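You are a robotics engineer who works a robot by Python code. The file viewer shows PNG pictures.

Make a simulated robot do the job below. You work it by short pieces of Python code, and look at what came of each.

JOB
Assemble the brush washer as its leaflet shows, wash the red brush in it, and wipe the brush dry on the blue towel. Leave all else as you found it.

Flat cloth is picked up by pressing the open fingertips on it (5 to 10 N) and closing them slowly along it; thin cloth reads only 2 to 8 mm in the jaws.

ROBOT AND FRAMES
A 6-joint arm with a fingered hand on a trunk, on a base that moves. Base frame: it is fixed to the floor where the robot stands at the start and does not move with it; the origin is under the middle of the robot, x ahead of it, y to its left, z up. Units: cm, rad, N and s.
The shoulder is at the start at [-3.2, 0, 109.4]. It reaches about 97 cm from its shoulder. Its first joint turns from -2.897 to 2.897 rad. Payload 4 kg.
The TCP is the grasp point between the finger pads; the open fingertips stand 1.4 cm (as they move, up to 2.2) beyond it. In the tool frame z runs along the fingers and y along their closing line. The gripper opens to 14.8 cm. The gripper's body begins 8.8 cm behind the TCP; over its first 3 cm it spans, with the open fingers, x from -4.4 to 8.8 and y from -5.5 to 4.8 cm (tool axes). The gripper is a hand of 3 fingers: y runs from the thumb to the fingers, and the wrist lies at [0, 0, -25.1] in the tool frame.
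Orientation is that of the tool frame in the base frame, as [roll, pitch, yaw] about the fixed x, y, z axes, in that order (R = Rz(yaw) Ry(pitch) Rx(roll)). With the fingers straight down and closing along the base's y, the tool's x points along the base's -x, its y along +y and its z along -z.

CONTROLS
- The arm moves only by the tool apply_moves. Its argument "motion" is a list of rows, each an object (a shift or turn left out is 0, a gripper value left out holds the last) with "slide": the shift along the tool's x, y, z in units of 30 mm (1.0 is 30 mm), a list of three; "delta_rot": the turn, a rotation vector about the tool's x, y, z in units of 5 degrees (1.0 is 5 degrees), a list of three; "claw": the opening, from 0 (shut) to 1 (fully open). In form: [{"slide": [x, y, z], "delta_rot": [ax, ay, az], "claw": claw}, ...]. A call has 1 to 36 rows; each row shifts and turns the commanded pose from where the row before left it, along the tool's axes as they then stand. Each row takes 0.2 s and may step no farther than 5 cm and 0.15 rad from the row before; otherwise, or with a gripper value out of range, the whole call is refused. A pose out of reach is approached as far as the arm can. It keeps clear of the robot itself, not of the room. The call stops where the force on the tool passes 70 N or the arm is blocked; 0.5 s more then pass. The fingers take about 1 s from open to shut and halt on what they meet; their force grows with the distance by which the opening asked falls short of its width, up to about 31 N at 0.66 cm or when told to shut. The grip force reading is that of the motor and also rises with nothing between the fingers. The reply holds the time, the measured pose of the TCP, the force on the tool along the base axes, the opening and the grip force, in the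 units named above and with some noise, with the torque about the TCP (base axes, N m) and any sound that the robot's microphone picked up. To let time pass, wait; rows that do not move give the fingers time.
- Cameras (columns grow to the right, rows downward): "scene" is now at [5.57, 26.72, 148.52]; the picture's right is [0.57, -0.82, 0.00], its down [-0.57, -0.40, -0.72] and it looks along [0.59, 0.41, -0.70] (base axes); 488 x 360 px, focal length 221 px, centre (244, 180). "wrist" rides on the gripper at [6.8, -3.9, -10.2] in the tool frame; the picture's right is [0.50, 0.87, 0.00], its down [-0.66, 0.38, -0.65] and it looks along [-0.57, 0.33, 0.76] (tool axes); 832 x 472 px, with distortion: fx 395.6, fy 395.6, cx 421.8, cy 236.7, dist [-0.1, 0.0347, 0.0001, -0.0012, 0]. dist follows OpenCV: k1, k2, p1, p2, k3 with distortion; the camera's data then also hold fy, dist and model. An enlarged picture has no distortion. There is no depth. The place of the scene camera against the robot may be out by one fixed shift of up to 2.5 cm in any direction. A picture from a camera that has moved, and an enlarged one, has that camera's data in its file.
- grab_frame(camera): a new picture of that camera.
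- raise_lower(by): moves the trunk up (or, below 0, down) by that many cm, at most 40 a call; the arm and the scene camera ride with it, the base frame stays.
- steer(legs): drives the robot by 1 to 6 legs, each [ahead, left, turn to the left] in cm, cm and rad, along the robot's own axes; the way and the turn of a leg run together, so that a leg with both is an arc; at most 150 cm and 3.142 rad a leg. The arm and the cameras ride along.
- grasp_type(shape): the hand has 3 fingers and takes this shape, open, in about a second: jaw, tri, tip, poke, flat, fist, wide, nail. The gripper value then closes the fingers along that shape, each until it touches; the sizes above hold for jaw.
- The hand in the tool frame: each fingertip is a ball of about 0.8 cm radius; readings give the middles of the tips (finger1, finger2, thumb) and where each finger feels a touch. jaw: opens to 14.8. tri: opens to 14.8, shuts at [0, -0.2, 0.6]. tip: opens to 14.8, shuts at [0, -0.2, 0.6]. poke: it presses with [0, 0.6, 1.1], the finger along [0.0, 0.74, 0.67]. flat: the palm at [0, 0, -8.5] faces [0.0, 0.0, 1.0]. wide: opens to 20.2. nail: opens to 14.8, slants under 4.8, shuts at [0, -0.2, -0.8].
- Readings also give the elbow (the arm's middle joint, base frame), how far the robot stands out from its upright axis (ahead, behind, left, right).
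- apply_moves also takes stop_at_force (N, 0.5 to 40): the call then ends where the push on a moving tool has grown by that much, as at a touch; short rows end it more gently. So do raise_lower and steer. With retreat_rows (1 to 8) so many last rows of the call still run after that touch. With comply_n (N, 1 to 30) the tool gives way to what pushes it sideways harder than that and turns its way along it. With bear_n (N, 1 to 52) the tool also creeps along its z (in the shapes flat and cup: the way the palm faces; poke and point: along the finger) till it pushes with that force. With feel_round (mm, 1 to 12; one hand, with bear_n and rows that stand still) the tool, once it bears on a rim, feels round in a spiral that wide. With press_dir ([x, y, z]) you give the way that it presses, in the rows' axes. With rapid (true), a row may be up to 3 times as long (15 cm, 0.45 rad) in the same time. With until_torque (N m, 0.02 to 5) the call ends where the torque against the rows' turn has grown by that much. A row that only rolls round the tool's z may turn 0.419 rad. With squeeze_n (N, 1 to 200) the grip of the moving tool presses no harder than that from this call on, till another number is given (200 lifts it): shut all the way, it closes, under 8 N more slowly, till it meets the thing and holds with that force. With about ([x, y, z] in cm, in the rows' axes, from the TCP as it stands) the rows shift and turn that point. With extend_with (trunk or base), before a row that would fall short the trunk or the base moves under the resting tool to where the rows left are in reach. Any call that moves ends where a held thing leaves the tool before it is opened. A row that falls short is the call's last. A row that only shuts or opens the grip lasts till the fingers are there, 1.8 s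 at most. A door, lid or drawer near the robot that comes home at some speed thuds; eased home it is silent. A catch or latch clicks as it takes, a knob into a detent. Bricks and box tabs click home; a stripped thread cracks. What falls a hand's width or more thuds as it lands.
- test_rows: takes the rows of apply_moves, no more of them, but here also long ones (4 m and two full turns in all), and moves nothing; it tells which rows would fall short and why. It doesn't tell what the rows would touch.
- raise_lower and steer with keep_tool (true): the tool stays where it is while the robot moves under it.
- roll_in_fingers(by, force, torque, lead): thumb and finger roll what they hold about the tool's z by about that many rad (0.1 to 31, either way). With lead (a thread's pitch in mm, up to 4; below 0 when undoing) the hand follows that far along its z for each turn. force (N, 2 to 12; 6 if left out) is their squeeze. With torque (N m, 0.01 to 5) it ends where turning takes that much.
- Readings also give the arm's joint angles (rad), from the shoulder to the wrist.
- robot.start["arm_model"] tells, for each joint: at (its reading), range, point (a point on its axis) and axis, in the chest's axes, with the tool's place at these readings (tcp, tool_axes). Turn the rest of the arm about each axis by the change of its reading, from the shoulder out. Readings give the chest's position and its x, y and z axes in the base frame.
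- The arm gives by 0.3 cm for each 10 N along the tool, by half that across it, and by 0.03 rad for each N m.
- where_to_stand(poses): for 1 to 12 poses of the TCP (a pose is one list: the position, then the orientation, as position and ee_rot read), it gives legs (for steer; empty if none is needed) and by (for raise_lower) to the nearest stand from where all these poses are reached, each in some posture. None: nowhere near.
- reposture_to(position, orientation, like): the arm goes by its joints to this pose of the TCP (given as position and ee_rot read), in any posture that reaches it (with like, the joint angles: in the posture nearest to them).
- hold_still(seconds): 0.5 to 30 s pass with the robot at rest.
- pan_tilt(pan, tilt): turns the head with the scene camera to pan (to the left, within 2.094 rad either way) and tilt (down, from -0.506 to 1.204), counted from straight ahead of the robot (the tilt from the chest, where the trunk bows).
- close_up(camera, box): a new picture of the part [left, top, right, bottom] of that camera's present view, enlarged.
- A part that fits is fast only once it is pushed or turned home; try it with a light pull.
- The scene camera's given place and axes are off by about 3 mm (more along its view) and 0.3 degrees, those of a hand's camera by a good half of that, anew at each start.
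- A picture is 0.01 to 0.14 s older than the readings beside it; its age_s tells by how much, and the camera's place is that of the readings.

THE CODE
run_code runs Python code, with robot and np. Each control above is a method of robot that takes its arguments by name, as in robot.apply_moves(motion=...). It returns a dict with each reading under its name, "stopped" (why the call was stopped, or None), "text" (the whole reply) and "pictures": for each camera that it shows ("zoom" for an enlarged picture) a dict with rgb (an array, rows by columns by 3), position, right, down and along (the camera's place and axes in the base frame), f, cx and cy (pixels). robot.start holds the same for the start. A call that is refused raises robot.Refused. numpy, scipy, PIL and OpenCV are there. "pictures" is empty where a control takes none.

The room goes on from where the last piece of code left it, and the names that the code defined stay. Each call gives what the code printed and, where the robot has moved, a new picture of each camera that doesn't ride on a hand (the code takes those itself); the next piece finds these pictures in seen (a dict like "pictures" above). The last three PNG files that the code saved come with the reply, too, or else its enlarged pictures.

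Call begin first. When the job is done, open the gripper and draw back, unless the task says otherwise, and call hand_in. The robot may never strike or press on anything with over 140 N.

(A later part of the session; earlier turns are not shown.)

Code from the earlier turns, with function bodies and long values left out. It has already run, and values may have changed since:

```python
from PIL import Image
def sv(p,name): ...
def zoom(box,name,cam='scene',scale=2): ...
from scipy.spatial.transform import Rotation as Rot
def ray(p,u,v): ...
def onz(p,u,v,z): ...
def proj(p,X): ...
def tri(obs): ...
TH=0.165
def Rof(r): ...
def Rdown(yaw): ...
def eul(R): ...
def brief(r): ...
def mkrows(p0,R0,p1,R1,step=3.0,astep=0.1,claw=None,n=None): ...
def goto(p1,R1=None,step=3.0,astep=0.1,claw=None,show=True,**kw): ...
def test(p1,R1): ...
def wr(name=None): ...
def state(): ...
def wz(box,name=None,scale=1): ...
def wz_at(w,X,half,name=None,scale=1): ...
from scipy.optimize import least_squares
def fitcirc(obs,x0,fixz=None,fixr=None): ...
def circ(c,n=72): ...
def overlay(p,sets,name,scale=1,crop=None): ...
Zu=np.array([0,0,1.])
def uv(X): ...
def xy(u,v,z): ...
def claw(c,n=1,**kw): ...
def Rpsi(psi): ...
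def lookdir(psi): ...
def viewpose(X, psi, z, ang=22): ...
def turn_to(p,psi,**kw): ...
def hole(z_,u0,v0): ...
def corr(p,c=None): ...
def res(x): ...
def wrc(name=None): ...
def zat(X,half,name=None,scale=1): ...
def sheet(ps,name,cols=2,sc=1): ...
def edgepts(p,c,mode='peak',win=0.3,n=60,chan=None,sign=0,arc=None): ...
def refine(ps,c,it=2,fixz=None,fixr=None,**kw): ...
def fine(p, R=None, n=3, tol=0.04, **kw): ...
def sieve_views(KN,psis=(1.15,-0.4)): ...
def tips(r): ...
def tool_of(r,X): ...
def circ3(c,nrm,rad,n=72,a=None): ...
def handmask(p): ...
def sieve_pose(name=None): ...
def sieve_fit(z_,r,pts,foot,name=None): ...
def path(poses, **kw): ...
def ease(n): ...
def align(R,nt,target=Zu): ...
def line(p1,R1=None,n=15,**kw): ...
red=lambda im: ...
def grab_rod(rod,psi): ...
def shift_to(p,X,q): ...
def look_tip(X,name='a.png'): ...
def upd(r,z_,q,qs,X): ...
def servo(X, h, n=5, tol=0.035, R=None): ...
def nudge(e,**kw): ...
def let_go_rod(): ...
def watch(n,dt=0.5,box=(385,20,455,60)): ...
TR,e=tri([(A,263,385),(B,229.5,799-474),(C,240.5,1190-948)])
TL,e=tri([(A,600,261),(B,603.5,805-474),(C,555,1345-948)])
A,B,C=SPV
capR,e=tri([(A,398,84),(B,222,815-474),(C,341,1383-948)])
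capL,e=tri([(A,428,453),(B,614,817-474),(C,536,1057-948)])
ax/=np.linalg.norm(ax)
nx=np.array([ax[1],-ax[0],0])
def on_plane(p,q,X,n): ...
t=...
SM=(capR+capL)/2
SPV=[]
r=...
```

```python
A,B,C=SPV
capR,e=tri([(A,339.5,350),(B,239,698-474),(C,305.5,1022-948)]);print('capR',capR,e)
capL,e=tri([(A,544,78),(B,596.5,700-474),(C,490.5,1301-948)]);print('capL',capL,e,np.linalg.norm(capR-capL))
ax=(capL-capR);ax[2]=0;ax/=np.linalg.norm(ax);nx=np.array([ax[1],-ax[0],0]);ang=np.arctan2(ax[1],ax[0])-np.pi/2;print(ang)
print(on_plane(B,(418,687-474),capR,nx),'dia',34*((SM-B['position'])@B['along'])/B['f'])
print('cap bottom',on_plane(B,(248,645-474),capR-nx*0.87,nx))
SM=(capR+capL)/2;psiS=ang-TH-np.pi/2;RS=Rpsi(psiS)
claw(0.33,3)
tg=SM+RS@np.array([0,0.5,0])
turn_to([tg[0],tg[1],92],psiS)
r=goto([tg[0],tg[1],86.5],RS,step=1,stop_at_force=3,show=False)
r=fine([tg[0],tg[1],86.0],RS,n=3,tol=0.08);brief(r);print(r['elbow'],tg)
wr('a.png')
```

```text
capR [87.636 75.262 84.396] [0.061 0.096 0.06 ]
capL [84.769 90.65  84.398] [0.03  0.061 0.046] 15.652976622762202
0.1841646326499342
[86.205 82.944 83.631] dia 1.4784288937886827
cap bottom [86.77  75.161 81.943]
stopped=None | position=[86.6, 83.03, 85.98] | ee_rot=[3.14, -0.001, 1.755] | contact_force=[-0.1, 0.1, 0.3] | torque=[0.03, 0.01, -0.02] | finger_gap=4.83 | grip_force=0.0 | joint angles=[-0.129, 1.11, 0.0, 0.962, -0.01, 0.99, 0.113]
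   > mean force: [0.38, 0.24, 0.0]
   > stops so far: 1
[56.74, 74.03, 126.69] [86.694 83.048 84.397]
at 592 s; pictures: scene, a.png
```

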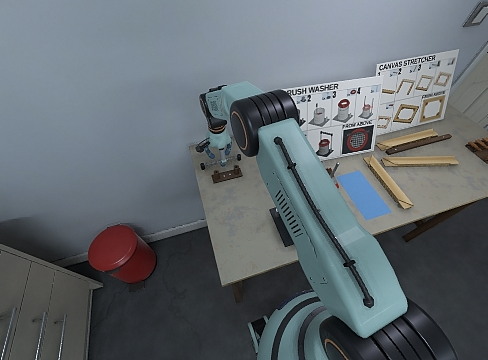

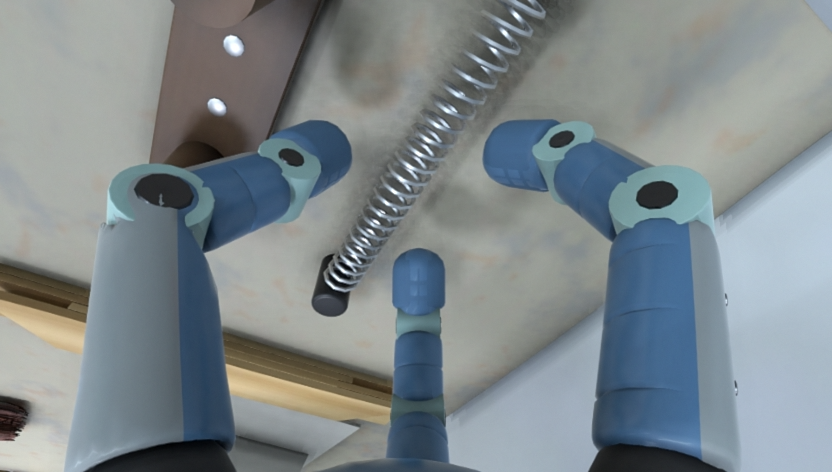

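```python
r=goto([tg[0],tg[1],84.15],RS,step=0.4,stop_at_force=3,show=False)
r=fine([tg[0],tg[1],84.15],RS,n=2,tol=0.08);brief(r)
w0=wrc()
r=robot.apply_moves(motion=[{'claw':0.0}]*3,squeeze_n=4);tips(r)
r=robot.apply_moves(motion=[{'claw':0.0}]*4,squeeze_n=10);tips(r)
r=state();brief(r);GS=r
w1=wrc();overlay(w1,[[capR,capL,SM-[0,0,0.8]]],'a.png')
sv(robot.close_up(camera='scene',box=[185,130,255,190])['pictures']['zoom'],'b.png')
```

```text
stopped=None | position=[86.56, 82.82, 84.12] | ee_rot=[-3.132, 0.004, 1.754] | contact_force=[0.8, 0.3, 0.4] | torque=[0.0, -0.02, 0.0] | finger_gap=4.83 | grip_force=0.1 | joint angles=[-0.129, 1.152, 0.0, 0.932, -0.016, 0.988, 0.117]
   > mean force: [0.56, -0.31, -0.35]
   > stops so far: 1
   tips [[0.86, 0.51, 0.74], [-0.72, 0.5, 0.74], [0.01, -2.36, 0.69]] gap 1.22 F 2.7 ['touch: [[0.69, -0.15, 0.59], [-0.69, -0.11, 0.6], [0.01, -1.68, 0.51]]']
   tips [[0.55, 0.48, 0.46], [-0.51, 0.48, 0.51], [0.02, -2.09, 0.5]] gap 1.29 F 9.8 ['touch: [[0.31, 0.18, 0.48], [-0.33, 0.21, 0.52], [0.0, -1.56, 0.4]]']
stopped=None | position=[86.56, 82.82, 84.11] | ee_rot=[-3.132, 0.004, 1.754] | contact_force=[0.6, 0.2, 0.7] | torque=[0.02, 0.02, -0.01] | finger_gap=1.29 | grip_force=10.5 | joint angles=[-0.129, 1.152, 0.0, 0.932, -0.016, 0.988, 0.117]
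   > mean force: [0.13, 0.13, -0.02]
   > touch: [[0.22, 0.23, 0.54], [-0.35, 0.1, 0.54], [-0.02, -1.6, 0.38]]
   > stops so far: 1
at 600 s; pictures: scene, a.png, b.png
```

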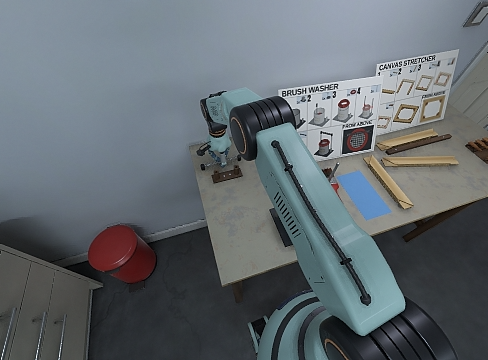

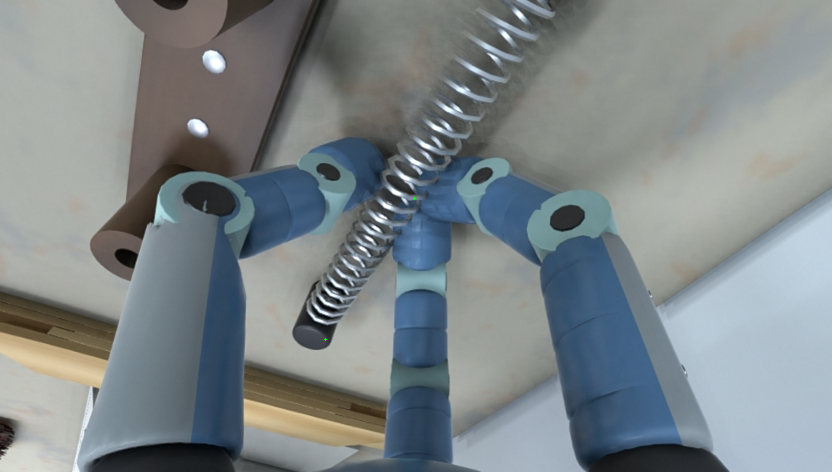

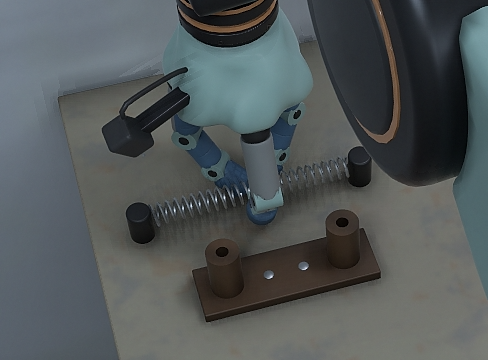

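```python
r=robot.apply_moves(motion=[{'claw':c} for c in [0.12,0.2,0.28,0.33,0.33]])
p=np.array(r['position']);goto(p+[0,0,8],step=1.5,show=False)
robot.grasp_type(shape='jaw');claw(0.33,3)
state();w_=wrc('b.png')
print(proj(w_,[capR,capL]))
zz=corr(wz([230,0,610,300],'a.png'))
```

```text
[[351.572 220.363]
 [521.285 -61.808]]
at 609 s; pictures: scene, b.png, a.png
```

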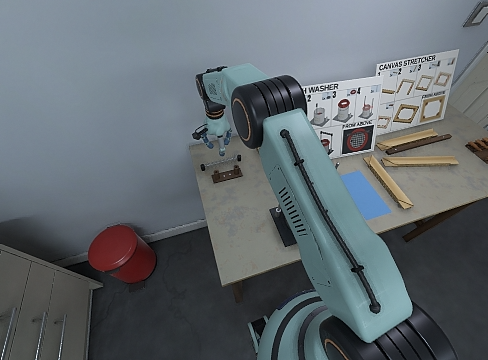

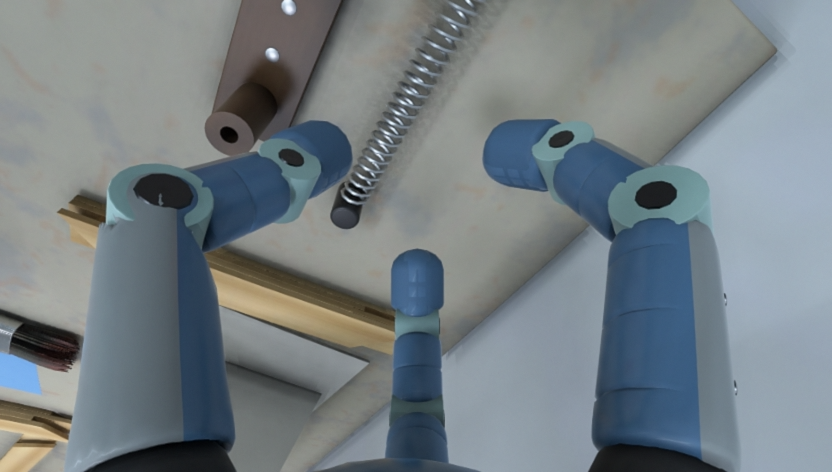

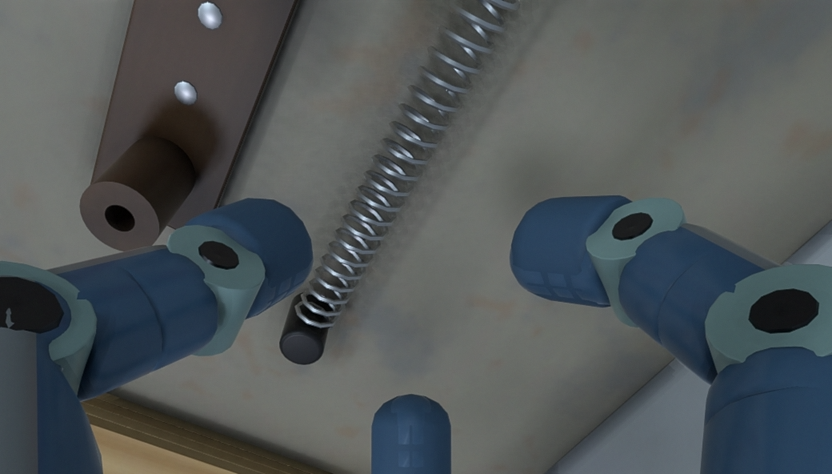

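```python
cR=onz(zz,301.5,347,84.4);q=onz(zz,487,12,83.6);ax=q-cR;ax[2]=0;ax/=np.linalg.norm(ax);ang=np.arctan2(ax[1],ax[0])-np.pi/2
SM=cR+ax*7.8;print(cR,SM,ang)
psiS=ang-TH-np.pi/2;RS=Rpsi(psiS);tg=SM+RS@np.array([0,0.5,0])
r=goto([tg[0],tg[1],86.5],RS,step=1,stop_at_force=3,show=False)
r=fine([tg[0],tg[1],86.0],RS,n=2,tol=0.1)
r=nudge(np.array([tg[0],tg[1],84.15])-r['position'],step=0.4,stop_at_force=3);r=state();brief(r);print(tool_of(r,SM))
for c in [0.28,0.23,0.19,0.165,0.14]:
    r=robot.apply_moves(motion=[{'claw':c}]*3,squeeze_n=14);print(c,end='');tips(r)
    if r['grip_force']>6: break
w1=wrc();overlay(w1,[[cR,SM-[0,0,0.8]]],'a.png')
```

```text
[87.224 75.169 84.4  ] [85.798 82.837 84.4  ] 0.1838242221161286
stopped=None | position=[86.3, 83.14, 84.19] | ee_rot=[3.14, -0.001, 1.755] | contact_force=[0.8, 0.0, 0.2] | torque=[0.03, 0.04, 0.01] | finger_gap=4.91 | grip_force=0.0 | joint angles=[-0.133, 1.136, 0.0, 0.965, -0.01, 0.962, 0.117]
   > mean force: [0.07, 0.29, -0.21]
   > stops so far: 1
[-0.206 -0.548 -0.211]
0.28   tips [[2.48, 1.38, 0.61], [-2.49, 1.37, 0.62], [-0.02, -2.81, 0.62]] gap 4.05 F 0.1 []
0.23   tips [[2.21, 1.2, 0.66], [-2.25, 1.31, 0.54], [0.04, -2.49, 0.59]] gap 3.44 F 0.1 []
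0.19   tips [[1.22, 0.9, 0.39], [-1.13, 0.93, 0.38], [0.03, -1.97, 0.47]] gap 2.53 F 2.6 ['touch: [[1.19, 0.19, 0.24], [-1.13, 0.21, 0.26], [0.01, -1.35, 0.3]]']
0.165   tips [[1.38, 0.95, 0.53], [-1.41, 1.08, 0.5], [0.06, -2.0, 0.56]] gap 2.38 F 1.3 ['touch: [[1.35, 0.37, 0.48], [-1.39, 0.29, 0.45], [-0.01, -1.38, 0.41]]']
0.14   tips [[1.04, 0.79, 0.49], [-1.09, 0.79, 0.4], [0.02, -1.75, 0.51]] gap 1.96 F 1.6 ['touch: [[1.05, 0.18, 0.0], [-1.11, 0.23, 0.02], [0.04, -1.18, -0.04]]']
at 622 s; pictures: scene, a.png
```

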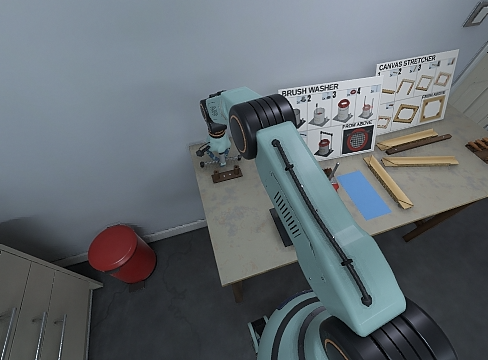

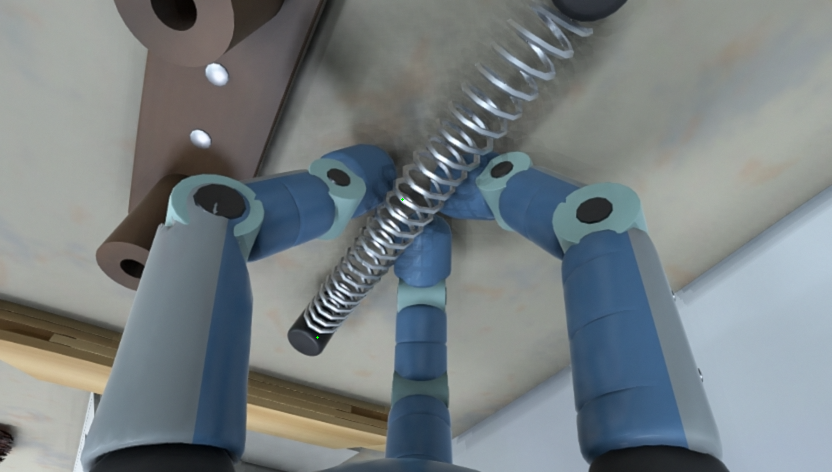

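```python
sv(robot.close_up(camera='scene',box=[185,130,255,190])['pictures']['zoom'],'b.png')
wz([250,260,400,380],'a.png');wz([480,0,680,110],'c.png')
```

```text
at 622 s; pictures: b.png, a.png, c.png
```

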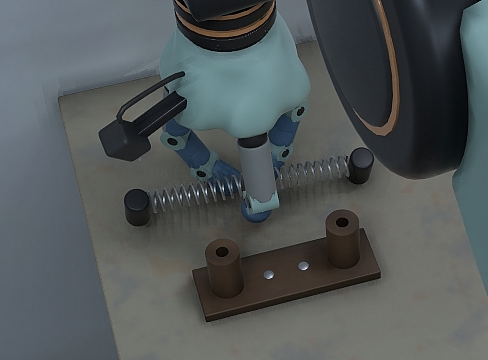

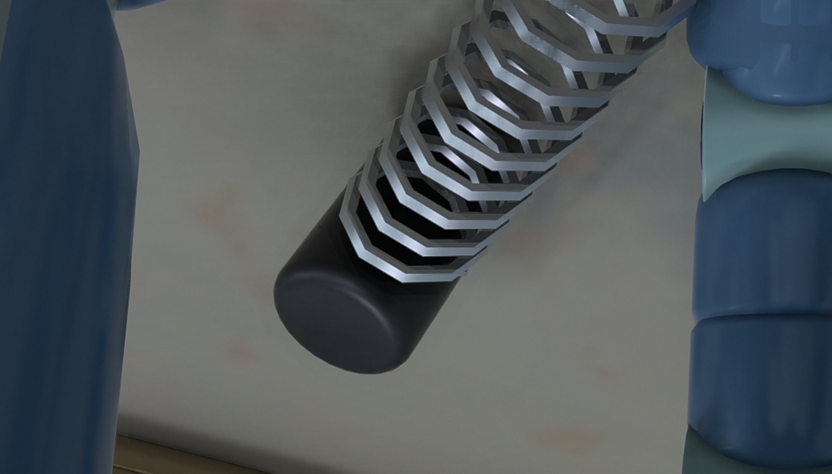

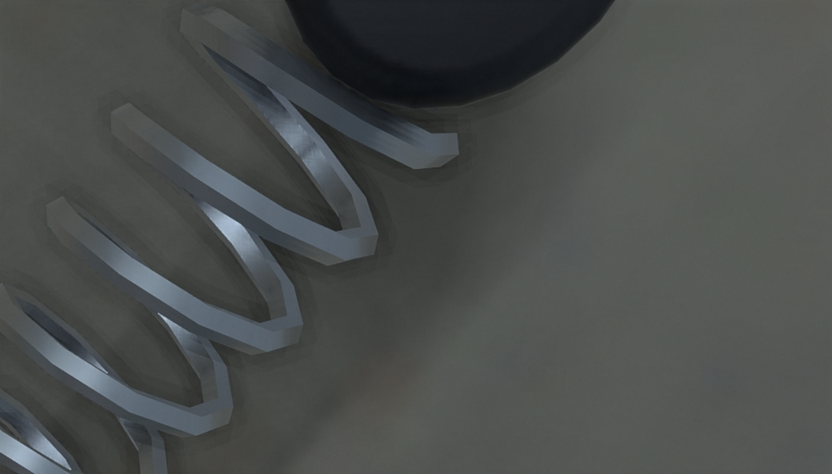

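```python
r=nudge([0,0,-0.9],step=0.15,stop_at_force=2.5);brief(r)
r=robot.apply_moves(motion=[{'claw':c} for c in [0.165,0.19,0.215,0.24,0.27,0.3,0.33,0.33]]);tips(r)
p=np.array(r['position']);goto([p[0],p[1],92.1],step=1.5,show=False)
robot.grasp_type(shape='tri');claw(0.33,3)
state();zz=corr(wz([230,0,610,300],'a.png'))
sv(robot.close_up(camera='scene',box=[185,130,255,190])['pictures']['zoom'],'b.png')
```

```text
stopped=stopped in row 6: the force on the tool changed by as much as was asked; the commanded pose now lies on the row's line, as far along as the tool got | position=[86.34, 83.16, 83.49] | ee_rot=[3.14, -0.001, 1.755] | contact_force=[0.4, 0.6, -0.1] | torque=[-0.01, -0.01, 0.01] | finger_gap=2.04 | grip_force=0.4 | joint angles=[-0.131, 1.148, 0.0, 0.958, -0.01, 0.955, 0.115]
   > joints allow a turn about the tool's z of: [2.793, -3.142]
   > stops so far: 1
   > stopped in row 6: the force on the tool changed by as much as was asked; the commanded pose now lies on the row's line, as far along as the tool got
   tips [[2.69, 1.64, 0.6], [-2.68, 1.61, 0.49], [0.02, -3.26, 0.54]] gap 4.96 F 0.0 []
at 632 s; pictures: scene, a.png, b.png
```

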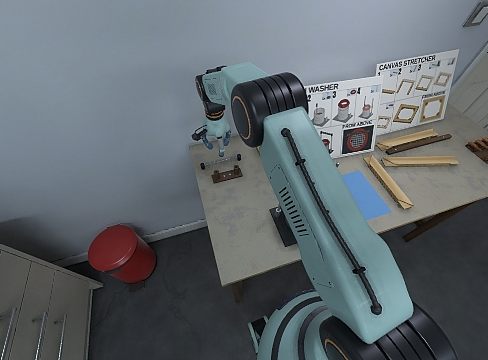

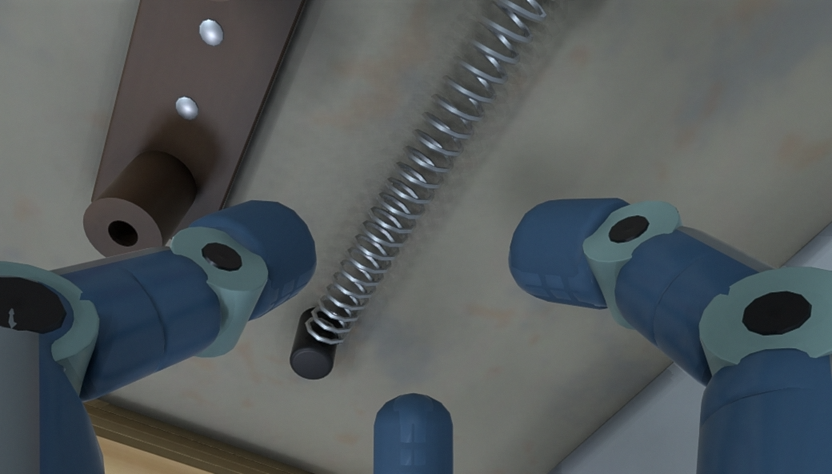

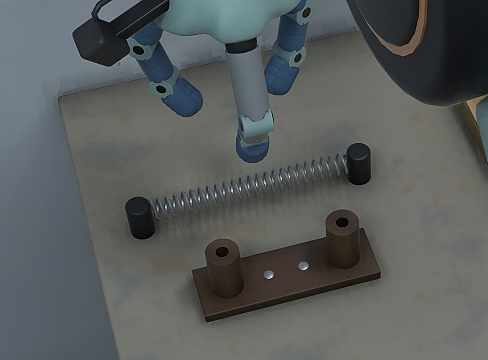

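```python
cR=onz(zz,311,363,84.4);q=onz(zz,520,14,83.6);ax=q-cR;ax[2]=0;ax/=np.linalg.norm(ax);ang=np.arctan2(ax[1],ax[0])-np.pi/2
SM=cR+ax*7.8;print(cR,SM,ang)
psiS=ang-TH-np.pi/2;RS=Rpsi(psiS);tg=SM+RS@np.array([0,0.75,0])
r=goto([tg[0],tg[1],86.5],RS,step=1,stop_at_force=3,show=False)
r=fine([tg[0],tg[1],85.6],RS,n=2,tol=0.1)
r=nudge(np.array([tg[0],tg[1],84.27])-r['position'],step=0.3,stop_at_force=3);r=state();brief(r);print(tool_of(r,SM))
z0=corr(wz([230,0,610,380]));s0=robot.close_up(camera='scene',box=[190,135,250,180])['pictures']['zoom']
r=robot.apply_moves(motion=[{'claw':0.0}]*3,squeeze_n=4);tips(r)
r=robot.apply_moves(motion=[{'claw':0.0}]*4,squeeze_n=10);tips(r)
r=state();brief(r);GS=r
z1=corr(wz([230,0,610,380]));s1=robot.close_up(camera='scene',box=[190,135,250,180])['pictures']['zoom']
sheet([z0,z1],'a.png',1);sheet([s0,s1],'b.png',2)
```

```text
[87.631 75.347 84.4  ] [86.317 83.036 84.4  ] 0.1692541841140509
stopped=None | position=[87.14, 83.02, 84.16] | ee_rot=[3.14, -0.002, 1.737] | contact_force=[0.1, 0.2, 0.0] | torque=[-0.01, 0.04, 0.01] | finger_gap=4.75 | grip_force=0.2 | joint angles=[-0.127, 1.162, 0.0, 0.909, -0.01, 0.99, 0.129]
   > mean force: [-0.06, -0.14, -0.26]
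   > stops so far: 1
[ 0.152 -0.808 -0.241]
   tips [[0.53, 0.46, 0.75], [-0.66, 0.51, 0.78], [-0.02, -2.33, 0.72]] gap 1.19 F 3.9 ['touch: [[0.36, 0.09, 0.54], [-0.52, 0.06, 0.63], [0.06, -1.76, 0.42]]']
   tips [[0.61, 0.41, 0.67], [-0.57, 0.46, 0.51], [0.03, -2.11, 0.61]] gap 1.28 F 9.9 ['touch: [[0.29, 0.12, 0.55], [-0.31, 0.23, 0.51], [-0.03, -1.48, 0.43]]']
stopped=None | position=[87.14, 83.03, 84.15] | ee_rot=[3.14, -0.002, 1.737] | contact_force=[0.5, -0.8, 1.2] | torque=[0.0, -0.01, -0.03] | finger_gap=1.28 | grip_force=9.9 | joint angles=[-0.127, 1.162, 0.0, 0.909, -0.01, 0.99, 0.129]
   > mean force: [0.05, 0.05, -0.51]
   > touch: [[0.34, 0.06, 0.5], [-0.31, 0.27, 0.5], [-0.05, -1.54, 0.44]]
   > stops so far: 1
at 643 s; pictures: scene, a.png, b.png
```

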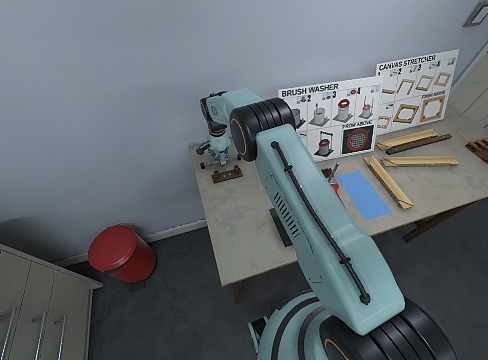

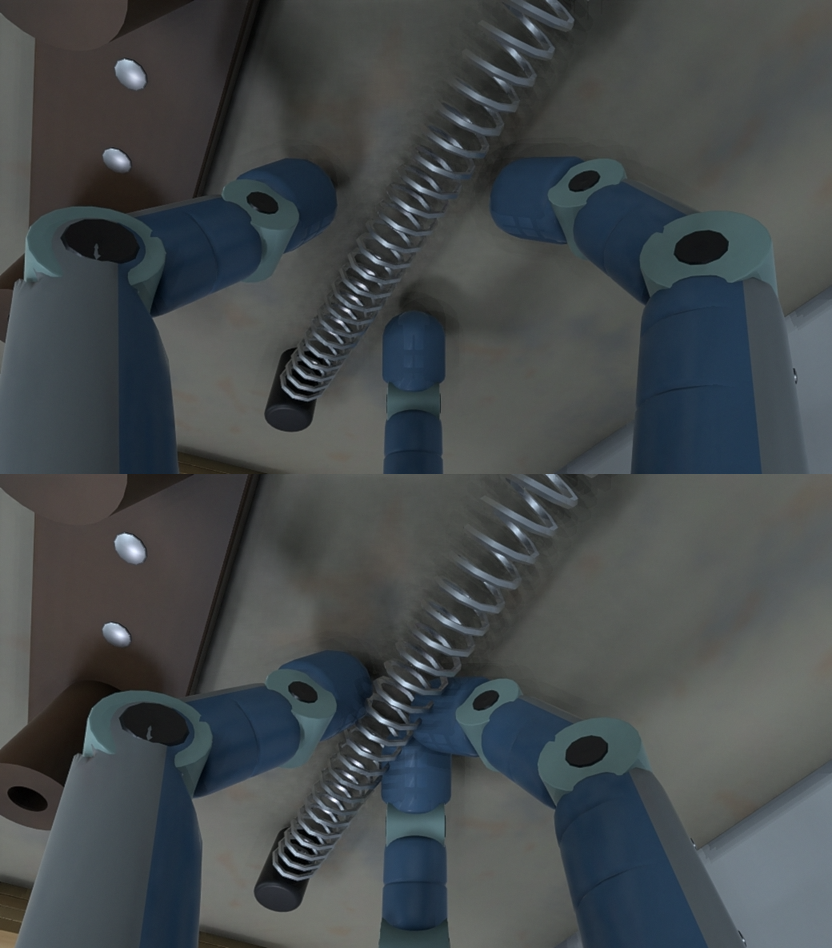

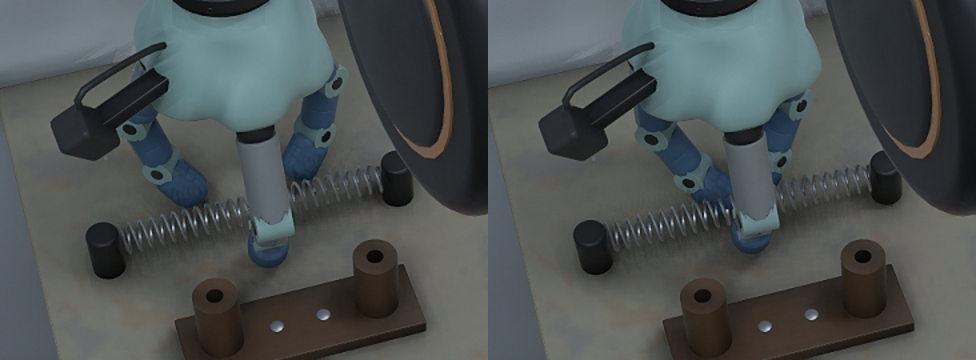

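```python
p=np.array(r['position']);r=line(p+[0,0,1.5],n=6);r=state();tips(r);z2=corr(wz([230,0,610,380]))
if r['finger_gap']>0.9:
    line(p+[-2,0,9],n=10)
    line([76,74,106],n=14)
    TM=(TL+TR)/2;axT=(TL-TR);axT[2]=0;axT/=np.linalg.norm(axT);angT=np.arctan2(axT[1],axT[0])-np.pi/2;print(angT)
    RT=Rpsi(angT-TH-np.pi/2);tg=TM+RT@np.array([0,0.8,0])
    line([70,62,112],RT,n=12)
    line([tg[0],tg[1],111.5],RT,n=10);r=state();brief(r)
robot.pan_tilt(pan=-0.62,tilt=0.85)
z3=corr(wz([230,0,610,380]));sheet([z2,z3],'a.png',1)
s_=robot.grab_frame(camera='scene')['pictures']['scene'];print(proj(s_,[TL,TR]))
```

```text
tips [[0.61, 0.41, 0.67], [-0.57, 0.46, 0.51], [0.03, -2.11, 0.61]] gap 1.28 F 9.9 ['touch: [[0.32, 0.13, 0.58], -, [-0.05, -1.66, 0.39]]']
0.1837319345744186
stopped=None | position=[61.3, 57.83, 111.46] | ee_rot=[3.14, 0.002, 1.752] | contact_force=[0.1, 0.4, -0.8] | torque=[0.02, 0.0, 0.02] | finger_gap=1.27 | grip_force=10.0 | joint angles=[0.325, 0.061, 0.0, 2.035, 0.03, 0.967, -0.358]
   > mean force: [0.1, -0.37, -0.48]
   > touch: [-, -, [0.0, -1.51, 0.42]]
   > stops so far: 1
[[237.067 196.575]
 [278.822 172.431]]
at 660 s; pictures: scene, a.png
```

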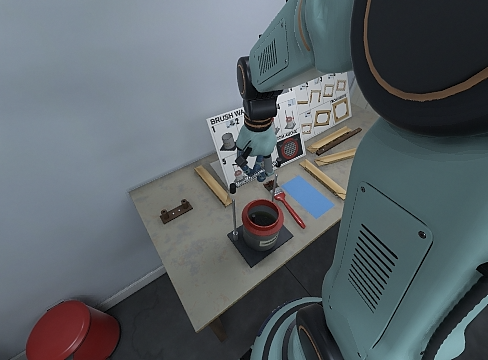

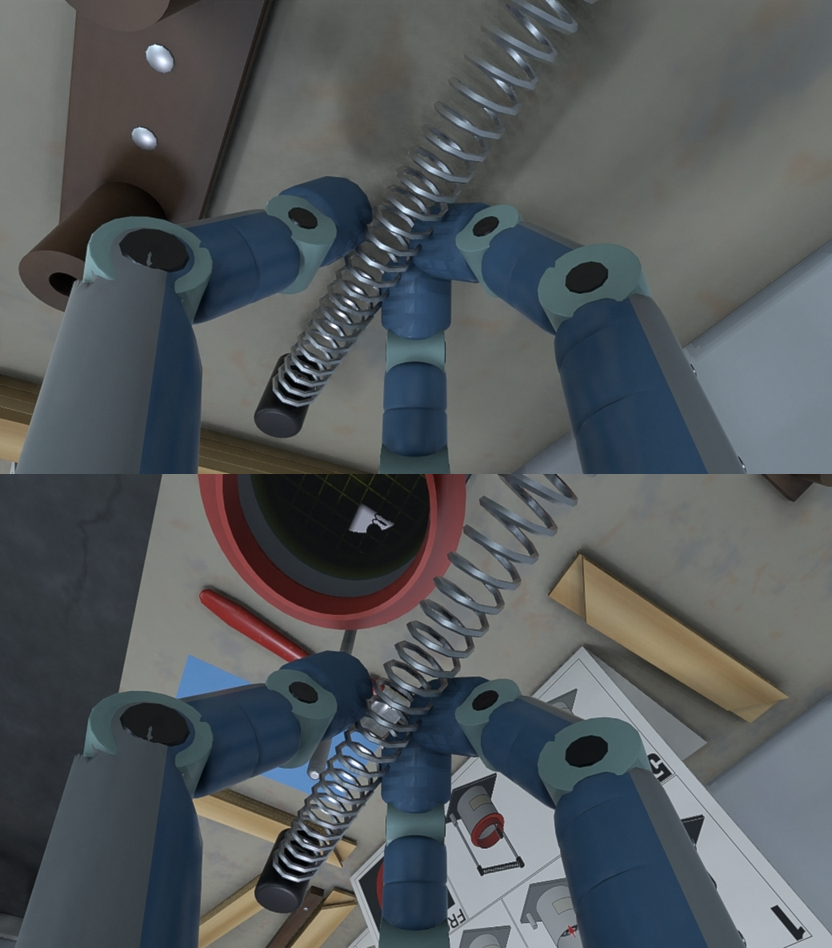

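```python
def sz(box,name=None,scale=1):
    p=robot.close_up(camera='scene',box=box)['pictures']['zoom']
    if name:
        im=Image.fromarray(np.asarray(p['rgb']).astype('uint8'));im.resize((im.width*scale,im.height*scale),Image.BICUBIC).save(name)
    return p
r=state();s1=sz([212,155,293,215],'a.png',2)
z1=corr(wz([250,215,410,365],'b.png'))
```

```text
at 661 s; pictures: scene, a.png, b.png
```

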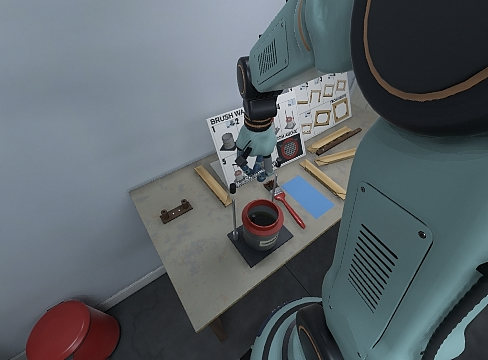

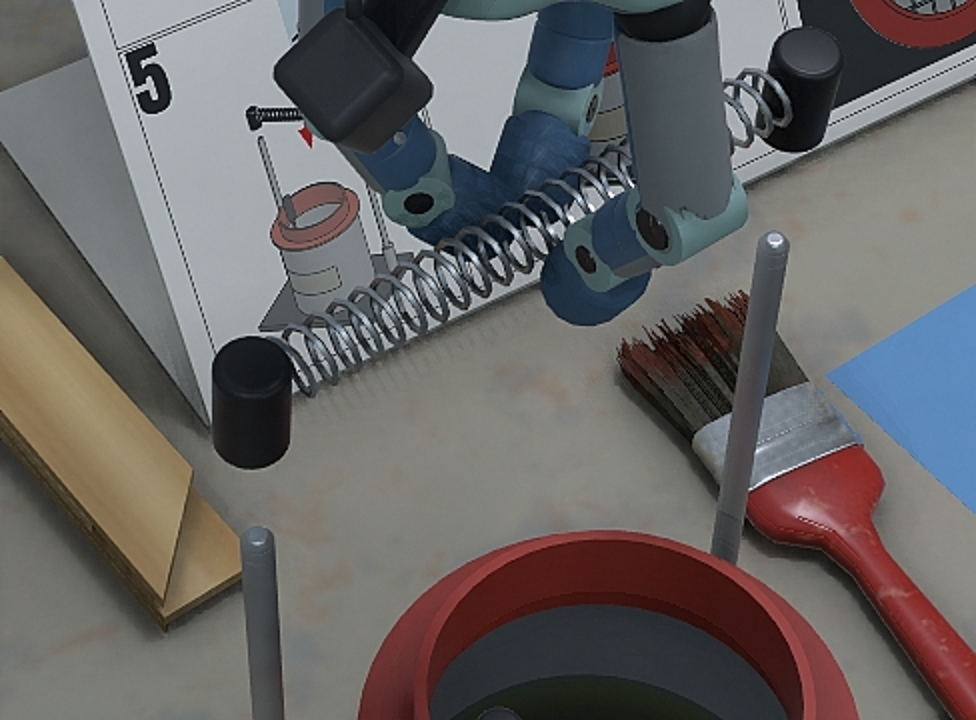

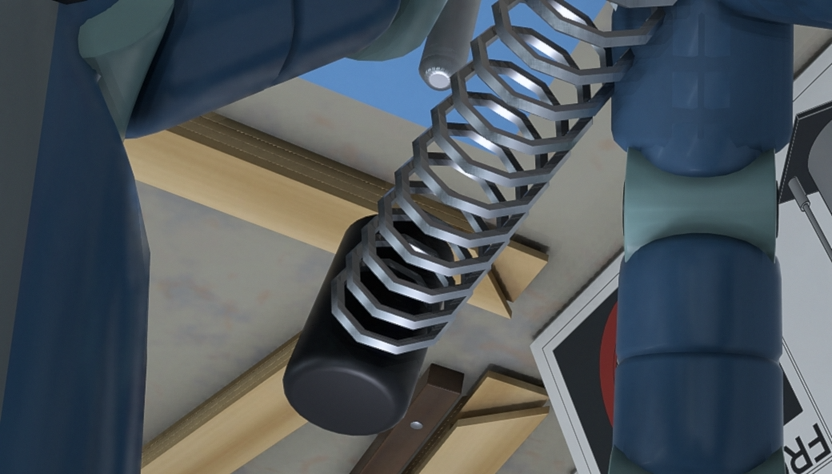

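```python
h2=lambda u,v:((u+.5)/2-.5,(v+.5)/2-.5)
def shifted(p,t,rv=(0,0,0)):
    q=dict(p);q['position']=np.array(p['position'])+t;Q=Rot.from_rotvec(rv).as_matrix()
    for k in ['right','down','along']: q[k]=Q@np.array(p[k])
    return q
def rayerr(p,q,X): o,d=ray(p,*q);return (X-o)-d*((X-o)@d)
CH=2.55
def barpts(x,P,R):
    Q=R@Rot.from_rotvec(x[3:6]).as_matrix();c=P+R@x[:3]   # c: middle between cap tops; Q z points down the caps
    return dict(Lt=c+Q@[7.8,0,0],Rt=c+Q@[-7.8,0,0],Lb=c+Q@[7.8,0,CH],Rb=c+Q@[-7.8,0,CH],c=c,Q=Q)
def barfit(r,s_,so,z_,wo,axis=None,x0=None,prior=0.0):
    P=np.array(r['position']);R=Rof(r)
    xx=np.array([0.15,-0.85,-0.3,0,0,0]) if x0 is None else x0
    def res(x):
        b=barpts(x,P,R);b['TL']=TL+x[12:15];b['TR']=TR+x[15:18];s2=shifted(s_,x[6:9],x[9:12]);o=[]
        for k,q in so.items(): o+=list(rayerr(s2,h2(*q),b[k])/0.05)
        for k,q in wo.items(): o+=list(rayerr(z_,q,b[k])/0.04)
        if axis is not None:
            oo,d=ray(axis[0],*axis[1]);a0=b['c']+b['Q']@[0,0,0.78];n=np.cross(d,b['Q'][:,0]);o.append((a0-oo)@n/np.linalg.norm(n)/0.05)
        o+=list((x[:3]-xx[:3])/np.array([0.2,0.12,0.15]))+list((x[3:6]-xx[3:6])/np.array([.1,.05,.05]))+list(x[6:9]/1.2)+list(x[9:12]/0.004)+list(x[12:18]/0.08)
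        return o
    s=least_squares(res,np.r_[xx,np.zeros(12)]);x=s.x;b=barpts(x,P,R)
    sd=np.sqrt(np.diag(np.linalg.inv(s.jac.T@s.jac)))
    print('bar',x[:6],'sd',sd[:6],'\ncam',x[6:12],'rods',x[12:],'cost',s.cost)
    eL=TL+x[12:15]-b['Lb'];eR=TR+x[15:18]-b['Rb'];print('errL',uv(eL),'errR',uv(eR),'cap axis',uv(-b['Q'][:,2]))
    return x,b,shifted(s_,x[6:9],x[9:12])
def barov(b,p,name,scale,x):
    n=b['Q'][:,2];overlay(p,[np.vstack([circ3(b[k],n,0.85,24) for k in ['Lt','Rt']]),np.vstack([circ3(b[k],n,0.85,24) for k in ['Lb','Rb']]),[TL+x[12:15],TR+x[15:18]]],name,scale)
xb,b,s2=barfit(r,s1,dict(Lt=(252,365),Lb=(251.5,441),Rt=(806,53),Rb=(795,127),TL=(258,536),TR=(773.5,240)),z1,dict(Rt=(346,398),TR=(439,78)),axis=(z3,(524,22)))
barov(b,s2,'a.png',2,xb);barov(b,z1,'b.png',1,xb)
```

```text
bar [-0.046 -0.929 -0.639 -0.022 -0.017 -0.004] sd [0.084 0.042 0.088 0.021 0.009 0.005] 
cam [ 0.58  -1.407 -0.333 -0.003 -0.001  0.003] rods [-0.001 -0.003 -0.     0.016 -0.029  0.007] cost 8.373045194750963
errL [ 0.129 -0.021 -3.618] errR [ 0.128 -0.049 -4.084] cap axis [-0.024  0.019  1.   ]
at 661 s; pictures: a.png, b.png
```

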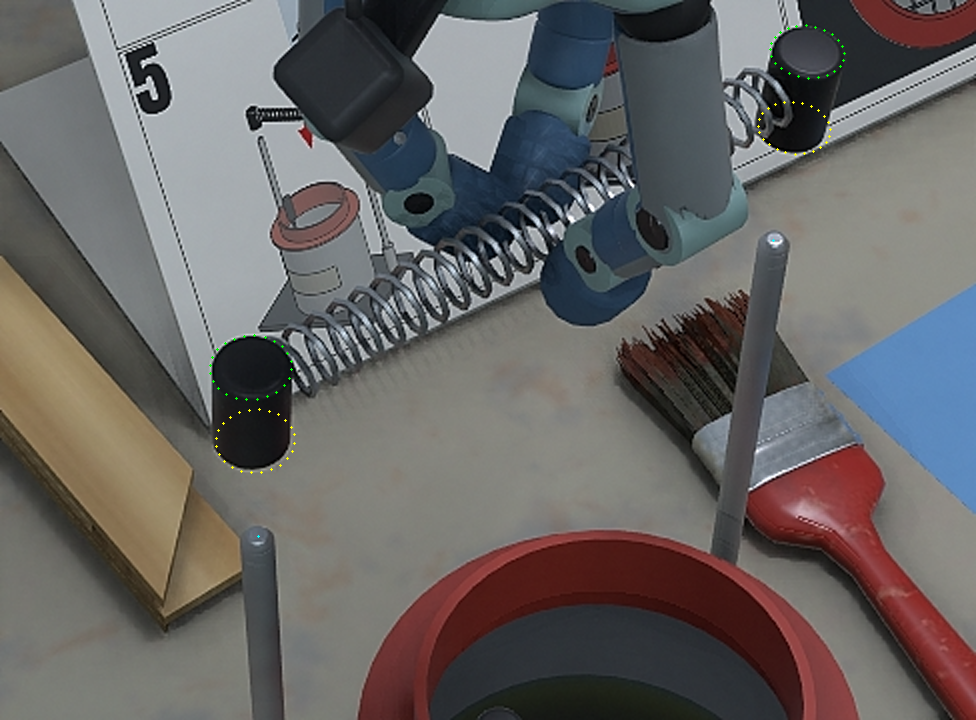

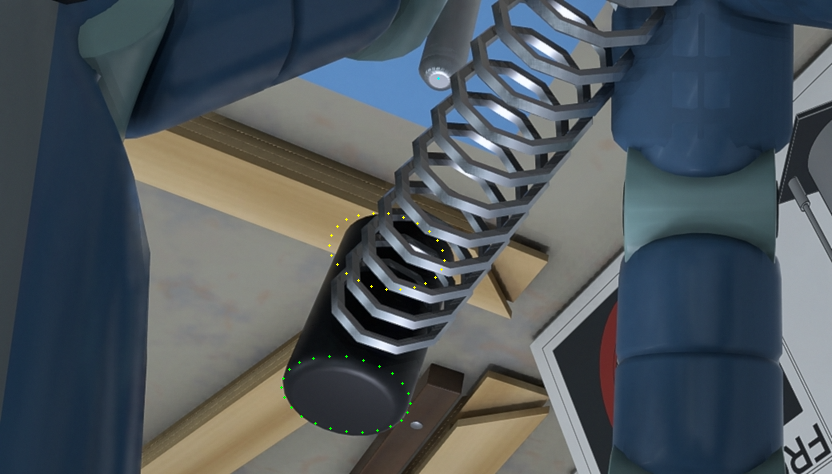

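```python
xb,b,s2=barfit(r,s1,dict(Lt=(252,365),Lb=(251.5,441),Rt=(806,53),Rb=(795,127),TL=(258,536),TR=(773.5,240)),z1,dict(Rt=(346,398),Rb=(402,254),TR=(439,78)),axis=(z3,(524,22)))
barov(b,z1,'c.png',1,xb)
def bar_target(x,h):
    L_=TL+x[12:15];R_=TR+x[15:18];a=L_-R_;a[2]=0;a/=np.linalg.norm(a)
    Q=np.stack([a,np.cross(-Zu,a),-Zu],1);c=(L_+R_)/2+Zu*(h+CH)
    R=Q@Rot.from_rotvec(x[3:6]).as_matrix().T;return c-R@x[:3],R
pt,Rt=bar_target(xb,0.7);print(pt,eul(Rt))
line(pt,Rt,n=10,stop_at_force=3);r=fine(pt,Rt,n=1,tol=0.1);brief(r)
s1=sz([212,160,293,220],'a.png',2);z1=corr(wz([250,215,410,365],'b.png'));z3=corr(wz([230,0,610,380]))
```

```text
bar [-0.072 -0.923 -0.623 -0.064 -0.012 -0.01 ] sd [0.082 0.042 0.087 0.015 0.008 0.004] 
cam [ 0.687 -1.491 -0.475 -0.003 -0.001  0.004] rods [ 0.018 -0.016  0.017  0.024 -0.008  0.028] cost 13.512910428633234
errL [ 0.08  -0.025 -3.625] errR [-0.022 -0.018 -4.018] cap axis [-0.066  0.013  0.998]
[ 61.472  57.804 108.296] [-3.077071559823681, -0.01192171580578516, 1.7446679377439167]
stopped=None | position=[61.4, 57.7, 108.23] | ee_rot=[-3.076, -0.011, 1.749] | contact_force=[0.4, 0.5, -0.5] | torque=[-0.01, -0.01, -0.01] | finger_gap=1.27 | grip_force=10.2 | joint angles=[0.312, 0.147, 0.0, 2.028, 0.016, 0.958, -0.34]
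   > mean force: [-0.1, -0.2, -0.52]
   > touch: [-, -, [0.01, -1.64, 0.44]]
   > stops so far: 1
at 665 s; pictures: scene, c.png, a.png, b.png
```

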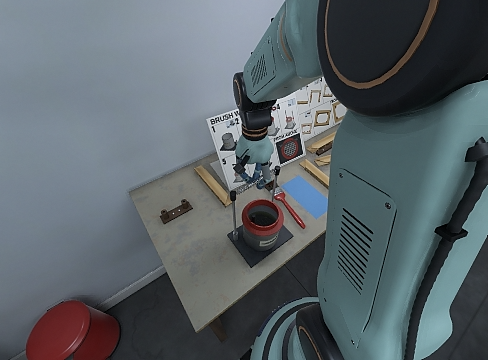

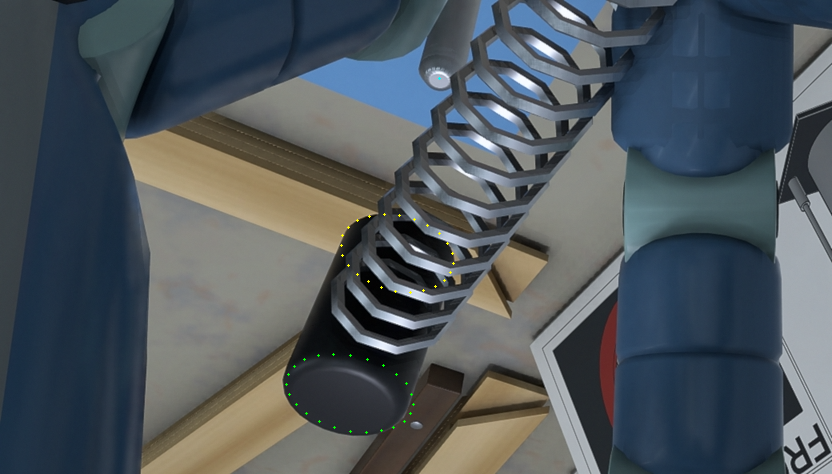

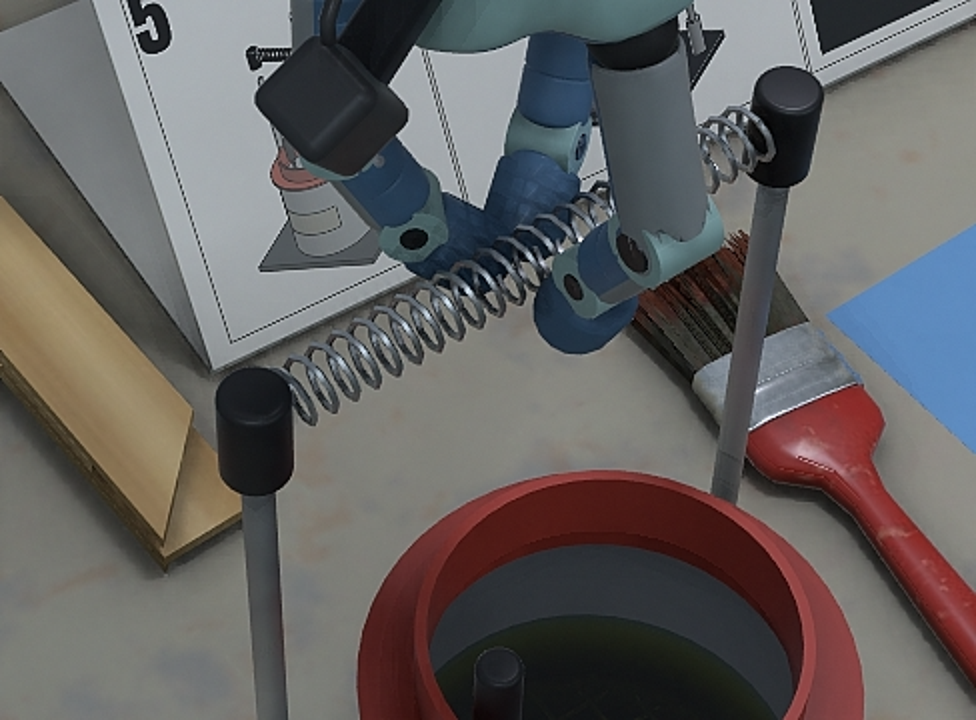

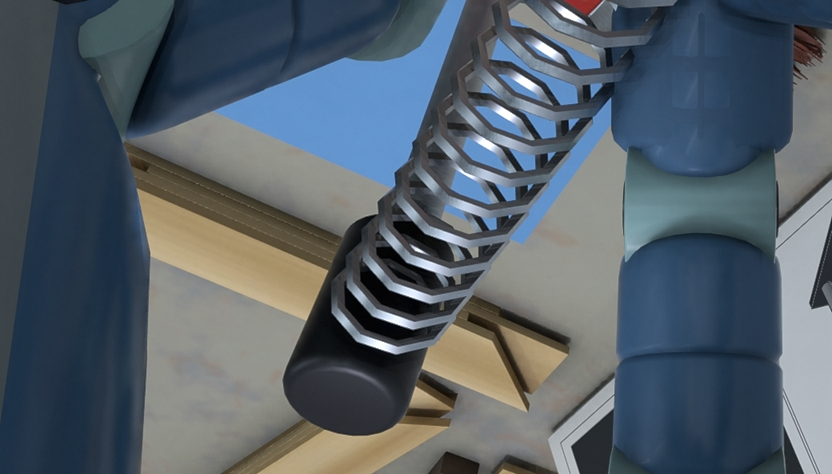

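```python
z_start=r['position'][2]
r=nudge([0,0,-1.5],step=0.1,stop_at_force=3);brief(r)
r=state();brief(r)
s1=sz([212,160,293,220],'a.png',2);z1=corr(wz([250,215,410,365],'b.png'))
```

```text
stopped=None | position=[61.41, 57.77, 106.81] | ee_rot=[-3.073, -0.01, 1.752] | contact_force=[1.3, 0.3, 0.7] | torque=[0.04, 0.02, 0.0] | finger_gap=1.27 | grip_force=10.1 | joint angles=[0.314, 0.169, 0.0, 2.047, 0.016, 0.918, -0.342]
   > touch: [-, -, [0.06, -1.6, 0.36]]
   > joints allow a turn about the tool's z of: [3.316, -2.618]
   > stops so far: 1
stopped=None | position=[61.41, 57.77, 106.81] | ee_rot=[-3.073, -0.01, 1.752] | contact_force=[0.4, 0.0, 0.3] | torque=[-0.02, -0.01, 0.02] | finger_gap=1.27 | grip_force=10.2 | joint angles=[0.314, 0.169, 0.0, 2.047, 0.016, 0.918, -0.342]
   > mean force: [0.0, -0.13, 0.51]
   > touch: [-, -, [0.03, -1.62, 0.43]]
   > stops so far: 1
at 668 s; pictures: scene, a.png, b.png
```

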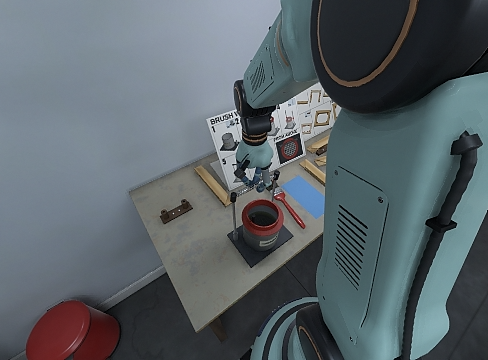

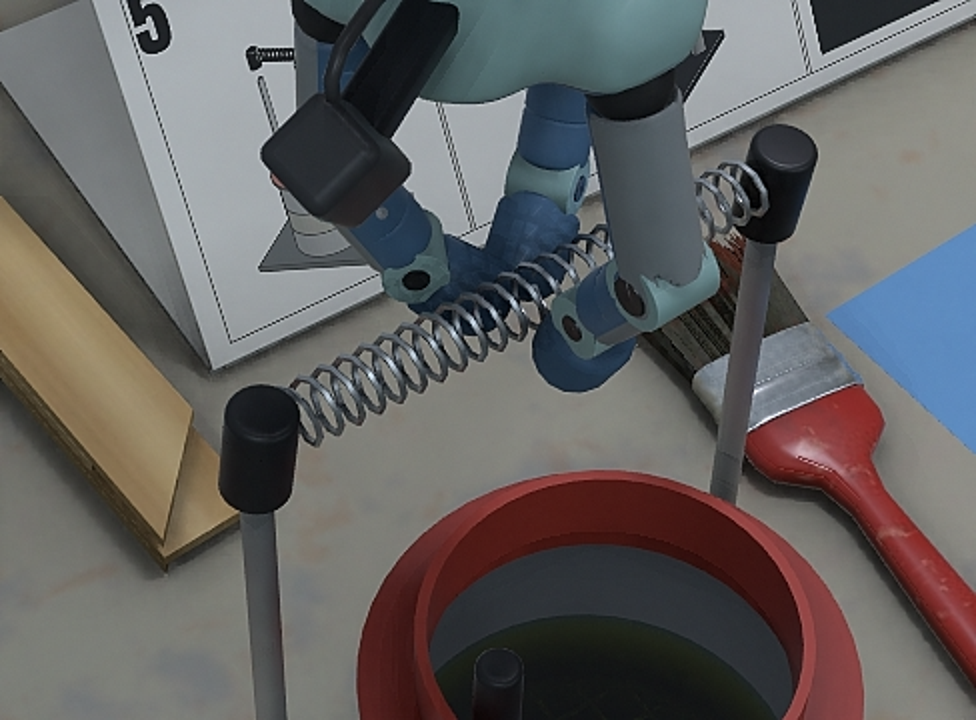

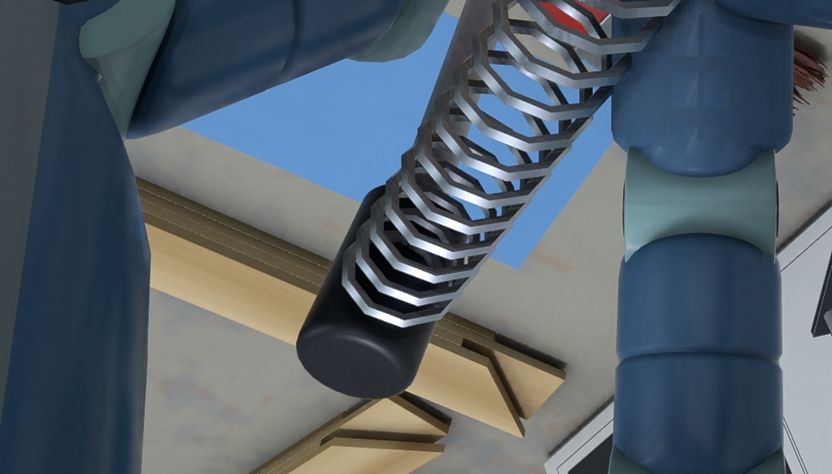

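```python
z3=corr(wz([230,0,610,380],'c.png'))
xb0=xb.copy()
x0=xb[:6].copy();x0[4]+=0.08
xb2,b,s2=barfit(r,s1,dict(Lt=(261.5,413),Lb=(255.5,486),Rt=(783,150),Rb=(768,219),TL=(257,476),TR=(773.5,180)),z1,dict(Rt=(357,361),Rb=(413,222)),x0=x0)
barov(b,s2,'a.png',2,xb2);barov(b,z1,'b.png',1,xb2)
```

```text
bar [-0.112 -0.974 -0.606 -0.09   0.067  0.006] sd [0.085 0.064 0.095 0.016 0.009 0.007] 
cam [ 0.627 -1.377 -0.214 -0.001 -0.001  0.001] rods [ 0.035  0.035  0.014 -0.004 -0.019  0.009] cost 3.1204952058549136
errL [ 0.008 -0.062  0.271] errR [ 0.115 -0.149  1.284] cap axis [-0.02  -0.077  0.997]
at 668 s; pictures: c.png, a.png, b.png
```

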